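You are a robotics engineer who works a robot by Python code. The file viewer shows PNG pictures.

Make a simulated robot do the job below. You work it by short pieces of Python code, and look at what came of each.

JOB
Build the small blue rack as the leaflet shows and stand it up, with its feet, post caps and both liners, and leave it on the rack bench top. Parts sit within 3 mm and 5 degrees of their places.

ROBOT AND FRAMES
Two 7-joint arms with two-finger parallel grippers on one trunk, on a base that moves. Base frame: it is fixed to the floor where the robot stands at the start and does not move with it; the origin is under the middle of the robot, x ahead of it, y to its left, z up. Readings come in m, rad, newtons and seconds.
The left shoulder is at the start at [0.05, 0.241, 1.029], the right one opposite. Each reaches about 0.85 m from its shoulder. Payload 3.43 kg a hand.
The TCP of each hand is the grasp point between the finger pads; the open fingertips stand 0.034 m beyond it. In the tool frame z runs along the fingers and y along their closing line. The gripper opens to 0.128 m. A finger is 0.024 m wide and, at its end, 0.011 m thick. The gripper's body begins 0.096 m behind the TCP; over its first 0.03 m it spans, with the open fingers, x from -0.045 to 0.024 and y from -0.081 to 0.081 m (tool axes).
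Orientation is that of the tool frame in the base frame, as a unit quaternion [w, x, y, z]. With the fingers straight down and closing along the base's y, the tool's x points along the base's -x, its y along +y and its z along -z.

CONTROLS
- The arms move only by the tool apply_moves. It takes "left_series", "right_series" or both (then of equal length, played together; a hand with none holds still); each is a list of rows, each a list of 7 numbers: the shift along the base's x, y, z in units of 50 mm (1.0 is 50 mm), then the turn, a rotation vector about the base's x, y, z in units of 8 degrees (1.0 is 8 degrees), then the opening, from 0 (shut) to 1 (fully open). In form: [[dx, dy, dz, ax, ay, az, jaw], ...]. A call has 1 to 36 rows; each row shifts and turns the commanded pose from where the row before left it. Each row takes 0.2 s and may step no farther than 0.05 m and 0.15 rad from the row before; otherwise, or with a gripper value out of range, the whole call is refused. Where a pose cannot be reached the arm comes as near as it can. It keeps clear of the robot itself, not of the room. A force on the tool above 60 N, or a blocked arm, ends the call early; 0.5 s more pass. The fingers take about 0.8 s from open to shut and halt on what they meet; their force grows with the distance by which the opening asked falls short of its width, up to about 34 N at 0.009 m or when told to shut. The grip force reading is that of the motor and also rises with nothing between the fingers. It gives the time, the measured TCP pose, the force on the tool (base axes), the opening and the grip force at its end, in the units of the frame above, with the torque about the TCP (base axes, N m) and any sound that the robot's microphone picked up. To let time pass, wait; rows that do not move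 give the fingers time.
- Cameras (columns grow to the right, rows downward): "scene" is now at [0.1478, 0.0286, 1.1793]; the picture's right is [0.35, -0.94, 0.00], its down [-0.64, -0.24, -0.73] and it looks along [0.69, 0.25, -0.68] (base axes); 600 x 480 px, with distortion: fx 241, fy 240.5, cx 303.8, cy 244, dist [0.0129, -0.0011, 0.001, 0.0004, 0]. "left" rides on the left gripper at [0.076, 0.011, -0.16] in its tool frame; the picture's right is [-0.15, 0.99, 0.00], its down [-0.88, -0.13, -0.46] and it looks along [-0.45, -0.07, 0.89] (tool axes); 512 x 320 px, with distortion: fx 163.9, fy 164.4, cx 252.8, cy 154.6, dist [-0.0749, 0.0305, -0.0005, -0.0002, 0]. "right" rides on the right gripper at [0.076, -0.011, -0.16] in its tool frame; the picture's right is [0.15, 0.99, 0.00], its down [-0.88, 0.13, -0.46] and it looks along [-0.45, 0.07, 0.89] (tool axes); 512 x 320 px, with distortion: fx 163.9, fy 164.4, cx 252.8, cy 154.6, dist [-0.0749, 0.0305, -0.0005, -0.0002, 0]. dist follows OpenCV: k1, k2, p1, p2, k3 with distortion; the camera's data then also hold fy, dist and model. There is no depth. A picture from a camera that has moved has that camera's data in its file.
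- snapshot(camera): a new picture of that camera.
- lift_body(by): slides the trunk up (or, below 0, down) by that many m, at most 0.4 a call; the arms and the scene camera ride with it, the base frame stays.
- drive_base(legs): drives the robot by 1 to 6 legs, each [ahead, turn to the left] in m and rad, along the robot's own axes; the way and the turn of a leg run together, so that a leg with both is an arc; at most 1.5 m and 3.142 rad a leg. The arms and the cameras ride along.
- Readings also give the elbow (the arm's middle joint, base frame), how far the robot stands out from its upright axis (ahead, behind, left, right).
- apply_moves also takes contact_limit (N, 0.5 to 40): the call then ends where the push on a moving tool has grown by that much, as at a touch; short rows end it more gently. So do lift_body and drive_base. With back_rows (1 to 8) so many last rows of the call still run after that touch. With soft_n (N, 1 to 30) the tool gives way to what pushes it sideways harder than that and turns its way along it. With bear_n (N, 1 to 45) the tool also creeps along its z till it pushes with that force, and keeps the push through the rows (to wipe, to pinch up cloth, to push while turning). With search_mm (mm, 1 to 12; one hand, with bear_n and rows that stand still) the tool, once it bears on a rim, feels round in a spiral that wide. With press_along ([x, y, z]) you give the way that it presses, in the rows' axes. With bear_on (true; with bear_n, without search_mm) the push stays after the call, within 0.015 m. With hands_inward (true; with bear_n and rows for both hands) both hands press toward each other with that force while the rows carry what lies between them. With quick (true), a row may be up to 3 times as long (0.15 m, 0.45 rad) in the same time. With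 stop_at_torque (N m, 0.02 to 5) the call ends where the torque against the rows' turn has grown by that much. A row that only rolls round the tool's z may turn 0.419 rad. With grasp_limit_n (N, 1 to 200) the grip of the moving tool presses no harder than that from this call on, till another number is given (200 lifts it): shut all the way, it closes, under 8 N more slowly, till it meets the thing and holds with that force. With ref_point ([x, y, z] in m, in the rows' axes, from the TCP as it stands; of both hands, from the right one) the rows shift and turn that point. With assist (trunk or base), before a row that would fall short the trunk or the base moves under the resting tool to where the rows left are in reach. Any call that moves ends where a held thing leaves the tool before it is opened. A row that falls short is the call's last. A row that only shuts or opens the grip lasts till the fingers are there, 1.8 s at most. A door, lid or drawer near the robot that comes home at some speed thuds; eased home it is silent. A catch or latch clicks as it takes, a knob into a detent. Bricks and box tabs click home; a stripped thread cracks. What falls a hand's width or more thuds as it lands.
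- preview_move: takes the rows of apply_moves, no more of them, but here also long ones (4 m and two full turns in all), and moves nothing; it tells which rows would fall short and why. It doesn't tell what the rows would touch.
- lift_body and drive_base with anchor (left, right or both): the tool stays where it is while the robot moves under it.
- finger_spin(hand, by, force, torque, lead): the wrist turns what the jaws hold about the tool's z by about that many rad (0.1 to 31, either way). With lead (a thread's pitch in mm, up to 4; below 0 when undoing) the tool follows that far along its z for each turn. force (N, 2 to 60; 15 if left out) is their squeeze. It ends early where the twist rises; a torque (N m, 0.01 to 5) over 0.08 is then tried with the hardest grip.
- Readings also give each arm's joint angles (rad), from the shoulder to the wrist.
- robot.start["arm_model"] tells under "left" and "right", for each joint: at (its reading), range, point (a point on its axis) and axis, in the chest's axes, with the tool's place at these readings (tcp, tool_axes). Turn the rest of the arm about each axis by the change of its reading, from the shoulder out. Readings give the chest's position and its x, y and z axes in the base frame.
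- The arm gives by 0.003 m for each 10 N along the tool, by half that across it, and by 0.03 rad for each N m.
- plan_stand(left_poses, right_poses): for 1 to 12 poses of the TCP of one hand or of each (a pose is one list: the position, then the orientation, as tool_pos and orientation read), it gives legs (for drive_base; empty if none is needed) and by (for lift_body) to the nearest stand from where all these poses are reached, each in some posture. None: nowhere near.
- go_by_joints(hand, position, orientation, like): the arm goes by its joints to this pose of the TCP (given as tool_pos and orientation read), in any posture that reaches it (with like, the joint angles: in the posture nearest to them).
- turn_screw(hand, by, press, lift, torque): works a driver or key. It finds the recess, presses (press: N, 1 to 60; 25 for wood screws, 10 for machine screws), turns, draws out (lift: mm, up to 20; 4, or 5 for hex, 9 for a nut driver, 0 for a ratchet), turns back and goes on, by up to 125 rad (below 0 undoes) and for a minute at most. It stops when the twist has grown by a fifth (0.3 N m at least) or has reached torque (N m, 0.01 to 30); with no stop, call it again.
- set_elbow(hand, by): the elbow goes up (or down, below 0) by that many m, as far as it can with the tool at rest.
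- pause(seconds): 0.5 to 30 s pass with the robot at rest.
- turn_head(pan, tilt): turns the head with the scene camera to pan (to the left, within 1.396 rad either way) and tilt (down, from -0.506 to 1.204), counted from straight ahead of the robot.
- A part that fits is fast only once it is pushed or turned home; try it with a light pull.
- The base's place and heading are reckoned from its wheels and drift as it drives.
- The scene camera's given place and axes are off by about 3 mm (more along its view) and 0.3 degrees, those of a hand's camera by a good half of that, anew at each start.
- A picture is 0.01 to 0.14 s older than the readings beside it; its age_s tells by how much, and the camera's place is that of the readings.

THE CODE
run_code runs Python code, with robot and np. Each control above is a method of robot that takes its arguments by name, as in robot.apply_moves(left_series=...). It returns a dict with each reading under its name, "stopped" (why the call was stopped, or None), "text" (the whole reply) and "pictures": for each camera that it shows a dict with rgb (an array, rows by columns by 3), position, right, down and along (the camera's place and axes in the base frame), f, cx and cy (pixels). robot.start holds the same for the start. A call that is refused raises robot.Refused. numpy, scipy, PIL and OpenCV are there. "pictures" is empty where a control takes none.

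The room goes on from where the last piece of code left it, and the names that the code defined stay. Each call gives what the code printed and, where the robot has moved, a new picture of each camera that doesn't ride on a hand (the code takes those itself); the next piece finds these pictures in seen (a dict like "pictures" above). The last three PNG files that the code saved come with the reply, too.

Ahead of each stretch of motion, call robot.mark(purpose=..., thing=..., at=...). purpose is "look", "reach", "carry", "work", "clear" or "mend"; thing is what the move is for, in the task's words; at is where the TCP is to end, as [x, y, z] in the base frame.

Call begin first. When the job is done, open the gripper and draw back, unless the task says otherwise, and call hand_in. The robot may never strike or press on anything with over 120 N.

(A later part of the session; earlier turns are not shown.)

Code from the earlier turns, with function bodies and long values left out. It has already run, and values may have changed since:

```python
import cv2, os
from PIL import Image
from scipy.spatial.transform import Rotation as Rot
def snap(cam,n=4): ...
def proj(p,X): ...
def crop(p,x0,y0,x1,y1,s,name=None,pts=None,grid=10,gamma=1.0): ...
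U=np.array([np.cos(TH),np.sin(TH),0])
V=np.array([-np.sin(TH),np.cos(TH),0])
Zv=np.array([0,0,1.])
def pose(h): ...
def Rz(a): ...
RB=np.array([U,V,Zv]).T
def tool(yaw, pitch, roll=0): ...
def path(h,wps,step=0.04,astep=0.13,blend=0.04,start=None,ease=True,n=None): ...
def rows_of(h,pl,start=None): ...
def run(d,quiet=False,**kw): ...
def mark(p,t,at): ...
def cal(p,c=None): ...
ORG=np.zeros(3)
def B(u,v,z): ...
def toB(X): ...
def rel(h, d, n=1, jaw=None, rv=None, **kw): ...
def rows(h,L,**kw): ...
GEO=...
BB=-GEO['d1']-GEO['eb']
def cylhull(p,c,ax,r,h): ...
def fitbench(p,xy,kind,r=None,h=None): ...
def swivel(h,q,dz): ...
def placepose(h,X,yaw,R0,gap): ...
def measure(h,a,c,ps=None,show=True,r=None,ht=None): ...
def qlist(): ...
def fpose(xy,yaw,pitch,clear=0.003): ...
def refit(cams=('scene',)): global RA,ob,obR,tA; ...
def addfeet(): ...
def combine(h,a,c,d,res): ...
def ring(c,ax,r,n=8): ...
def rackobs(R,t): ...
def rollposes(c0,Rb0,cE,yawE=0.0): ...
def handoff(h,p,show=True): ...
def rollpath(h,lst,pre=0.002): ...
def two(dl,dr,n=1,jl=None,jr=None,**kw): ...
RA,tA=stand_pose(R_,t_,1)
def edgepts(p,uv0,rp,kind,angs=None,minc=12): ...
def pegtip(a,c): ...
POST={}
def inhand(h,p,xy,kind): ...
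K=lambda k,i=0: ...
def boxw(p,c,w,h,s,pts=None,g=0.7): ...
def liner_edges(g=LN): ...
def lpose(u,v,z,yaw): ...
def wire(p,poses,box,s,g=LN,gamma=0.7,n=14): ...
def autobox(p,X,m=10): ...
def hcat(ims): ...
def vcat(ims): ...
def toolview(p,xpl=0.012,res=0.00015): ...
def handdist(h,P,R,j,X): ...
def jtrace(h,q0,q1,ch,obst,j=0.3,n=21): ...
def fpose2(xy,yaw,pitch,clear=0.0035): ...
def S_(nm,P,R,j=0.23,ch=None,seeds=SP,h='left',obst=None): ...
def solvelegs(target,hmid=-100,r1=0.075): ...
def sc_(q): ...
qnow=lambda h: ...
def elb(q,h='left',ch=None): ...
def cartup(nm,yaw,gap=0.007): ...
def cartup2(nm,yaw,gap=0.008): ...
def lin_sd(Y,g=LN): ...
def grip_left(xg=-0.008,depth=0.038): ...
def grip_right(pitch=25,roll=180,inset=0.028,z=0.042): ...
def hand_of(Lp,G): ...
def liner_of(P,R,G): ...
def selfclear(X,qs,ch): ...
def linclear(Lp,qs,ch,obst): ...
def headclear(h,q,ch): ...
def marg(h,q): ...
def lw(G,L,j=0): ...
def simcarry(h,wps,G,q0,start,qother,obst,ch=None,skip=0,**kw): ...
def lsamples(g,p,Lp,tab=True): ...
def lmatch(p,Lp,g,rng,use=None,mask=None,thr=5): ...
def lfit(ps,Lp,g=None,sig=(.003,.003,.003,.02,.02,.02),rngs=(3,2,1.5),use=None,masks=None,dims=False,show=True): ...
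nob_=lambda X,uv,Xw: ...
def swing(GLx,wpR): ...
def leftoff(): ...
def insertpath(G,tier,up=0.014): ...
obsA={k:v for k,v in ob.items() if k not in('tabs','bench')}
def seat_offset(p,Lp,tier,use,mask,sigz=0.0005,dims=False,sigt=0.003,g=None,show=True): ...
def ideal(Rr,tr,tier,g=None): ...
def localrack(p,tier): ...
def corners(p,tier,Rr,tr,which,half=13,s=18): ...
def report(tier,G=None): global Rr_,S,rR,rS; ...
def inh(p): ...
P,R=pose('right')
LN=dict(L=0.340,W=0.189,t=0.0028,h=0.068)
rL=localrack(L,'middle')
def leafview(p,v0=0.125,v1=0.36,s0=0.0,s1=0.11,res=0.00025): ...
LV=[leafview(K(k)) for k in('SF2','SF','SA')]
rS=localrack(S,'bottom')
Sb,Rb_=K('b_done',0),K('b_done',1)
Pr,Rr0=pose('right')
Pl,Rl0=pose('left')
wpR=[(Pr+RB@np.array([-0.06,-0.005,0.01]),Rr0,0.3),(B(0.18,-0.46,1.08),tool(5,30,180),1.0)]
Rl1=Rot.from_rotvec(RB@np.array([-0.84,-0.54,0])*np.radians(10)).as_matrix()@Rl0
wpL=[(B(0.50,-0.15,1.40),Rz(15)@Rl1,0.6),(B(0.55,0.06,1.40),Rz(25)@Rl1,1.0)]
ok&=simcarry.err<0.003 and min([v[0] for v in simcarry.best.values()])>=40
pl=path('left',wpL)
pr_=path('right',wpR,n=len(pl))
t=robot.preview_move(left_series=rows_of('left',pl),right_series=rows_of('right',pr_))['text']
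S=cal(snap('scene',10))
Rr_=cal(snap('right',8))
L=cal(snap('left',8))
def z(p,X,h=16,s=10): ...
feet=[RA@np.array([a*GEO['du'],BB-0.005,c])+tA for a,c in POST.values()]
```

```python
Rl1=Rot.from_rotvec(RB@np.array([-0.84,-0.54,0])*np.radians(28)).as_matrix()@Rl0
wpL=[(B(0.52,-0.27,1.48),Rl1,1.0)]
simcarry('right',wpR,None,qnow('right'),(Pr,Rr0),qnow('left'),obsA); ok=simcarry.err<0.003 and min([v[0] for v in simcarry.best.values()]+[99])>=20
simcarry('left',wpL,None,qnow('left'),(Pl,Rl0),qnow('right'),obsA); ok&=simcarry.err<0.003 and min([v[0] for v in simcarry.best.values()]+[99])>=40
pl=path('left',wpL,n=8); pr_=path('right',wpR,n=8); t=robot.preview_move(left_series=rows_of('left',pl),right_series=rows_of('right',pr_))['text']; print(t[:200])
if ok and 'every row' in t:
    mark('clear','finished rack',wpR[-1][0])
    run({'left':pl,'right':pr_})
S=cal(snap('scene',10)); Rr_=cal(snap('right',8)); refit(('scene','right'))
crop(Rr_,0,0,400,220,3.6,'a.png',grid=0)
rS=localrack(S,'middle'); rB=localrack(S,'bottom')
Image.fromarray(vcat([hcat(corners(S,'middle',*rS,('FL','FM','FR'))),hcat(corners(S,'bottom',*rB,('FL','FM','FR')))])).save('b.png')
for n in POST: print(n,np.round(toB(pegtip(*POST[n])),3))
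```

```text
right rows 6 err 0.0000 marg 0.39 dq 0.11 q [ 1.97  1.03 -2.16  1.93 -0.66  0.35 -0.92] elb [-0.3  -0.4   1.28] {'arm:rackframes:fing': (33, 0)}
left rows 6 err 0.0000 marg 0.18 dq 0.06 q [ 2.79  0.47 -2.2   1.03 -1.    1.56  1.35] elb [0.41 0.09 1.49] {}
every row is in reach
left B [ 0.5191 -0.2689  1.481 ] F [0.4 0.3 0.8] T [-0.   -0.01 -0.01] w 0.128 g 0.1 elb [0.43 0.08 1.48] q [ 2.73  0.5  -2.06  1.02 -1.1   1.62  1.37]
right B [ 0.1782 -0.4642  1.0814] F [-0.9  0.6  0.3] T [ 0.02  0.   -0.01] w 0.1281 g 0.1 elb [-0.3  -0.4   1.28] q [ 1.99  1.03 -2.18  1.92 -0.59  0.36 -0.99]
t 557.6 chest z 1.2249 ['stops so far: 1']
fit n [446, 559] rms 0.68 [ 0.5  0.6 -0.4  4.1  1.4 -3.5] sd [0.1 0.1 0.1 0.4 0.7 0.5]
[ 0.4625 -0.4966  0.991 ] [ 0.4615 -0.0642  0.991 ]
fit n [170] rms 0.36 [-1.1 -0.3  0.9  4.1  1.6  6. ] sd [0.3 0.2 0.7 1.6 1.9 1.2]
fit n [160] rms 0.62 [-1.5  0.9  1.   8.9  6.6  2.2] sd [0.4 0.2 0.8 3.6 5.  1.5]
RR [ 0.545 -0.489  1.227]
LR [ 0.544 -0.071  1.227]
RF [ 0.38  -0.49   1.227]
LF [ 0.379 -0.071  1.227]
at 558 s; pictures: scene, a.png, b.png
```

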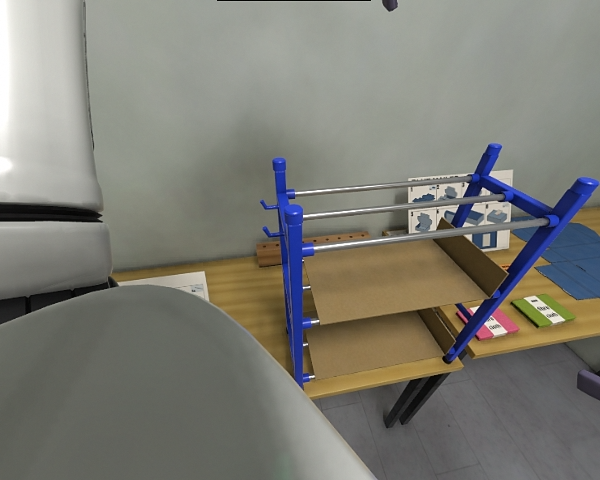

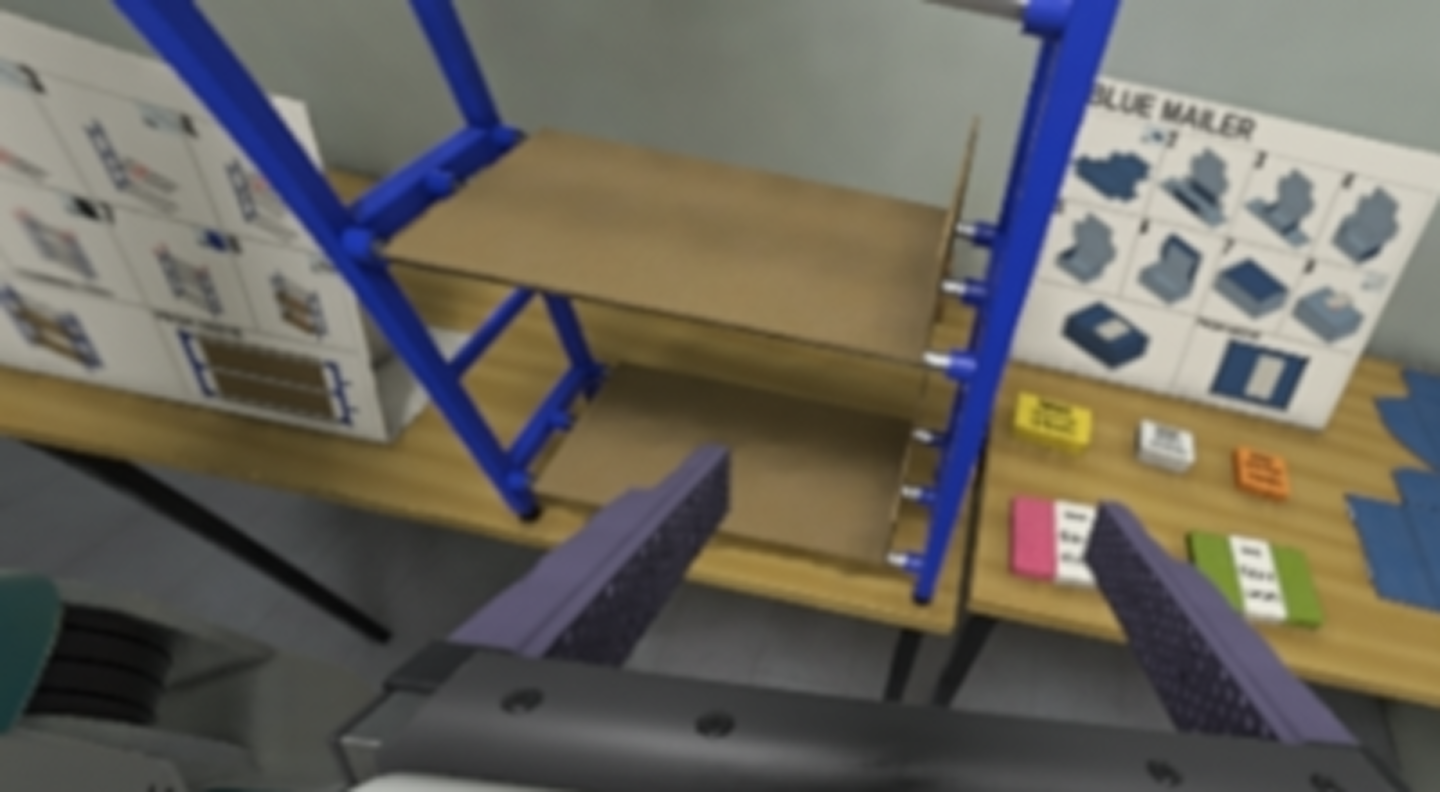

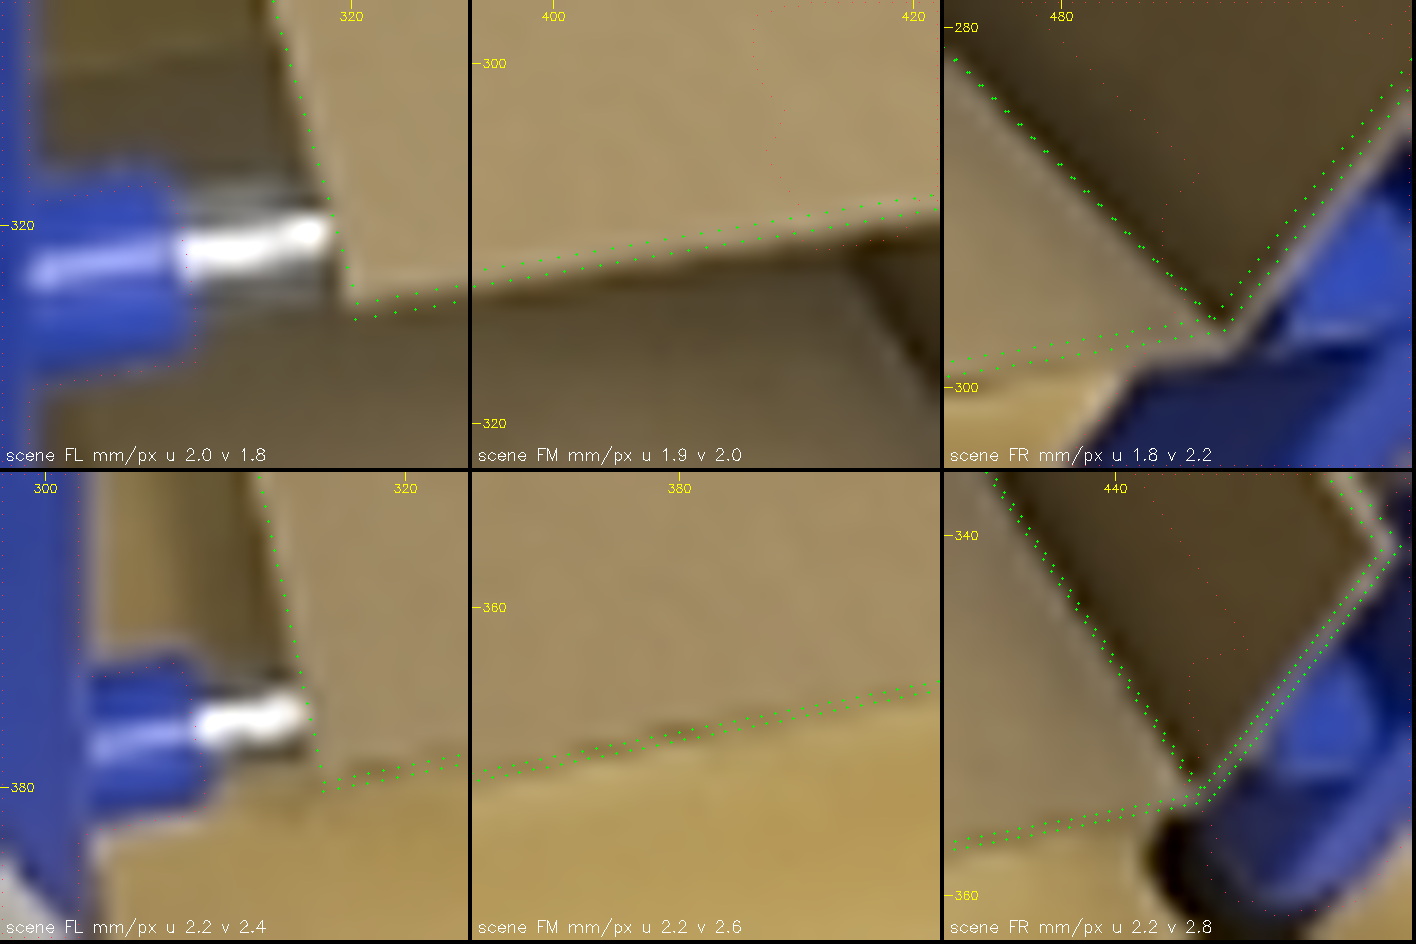

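Request:
hand_in()

```text
Handed in.
```

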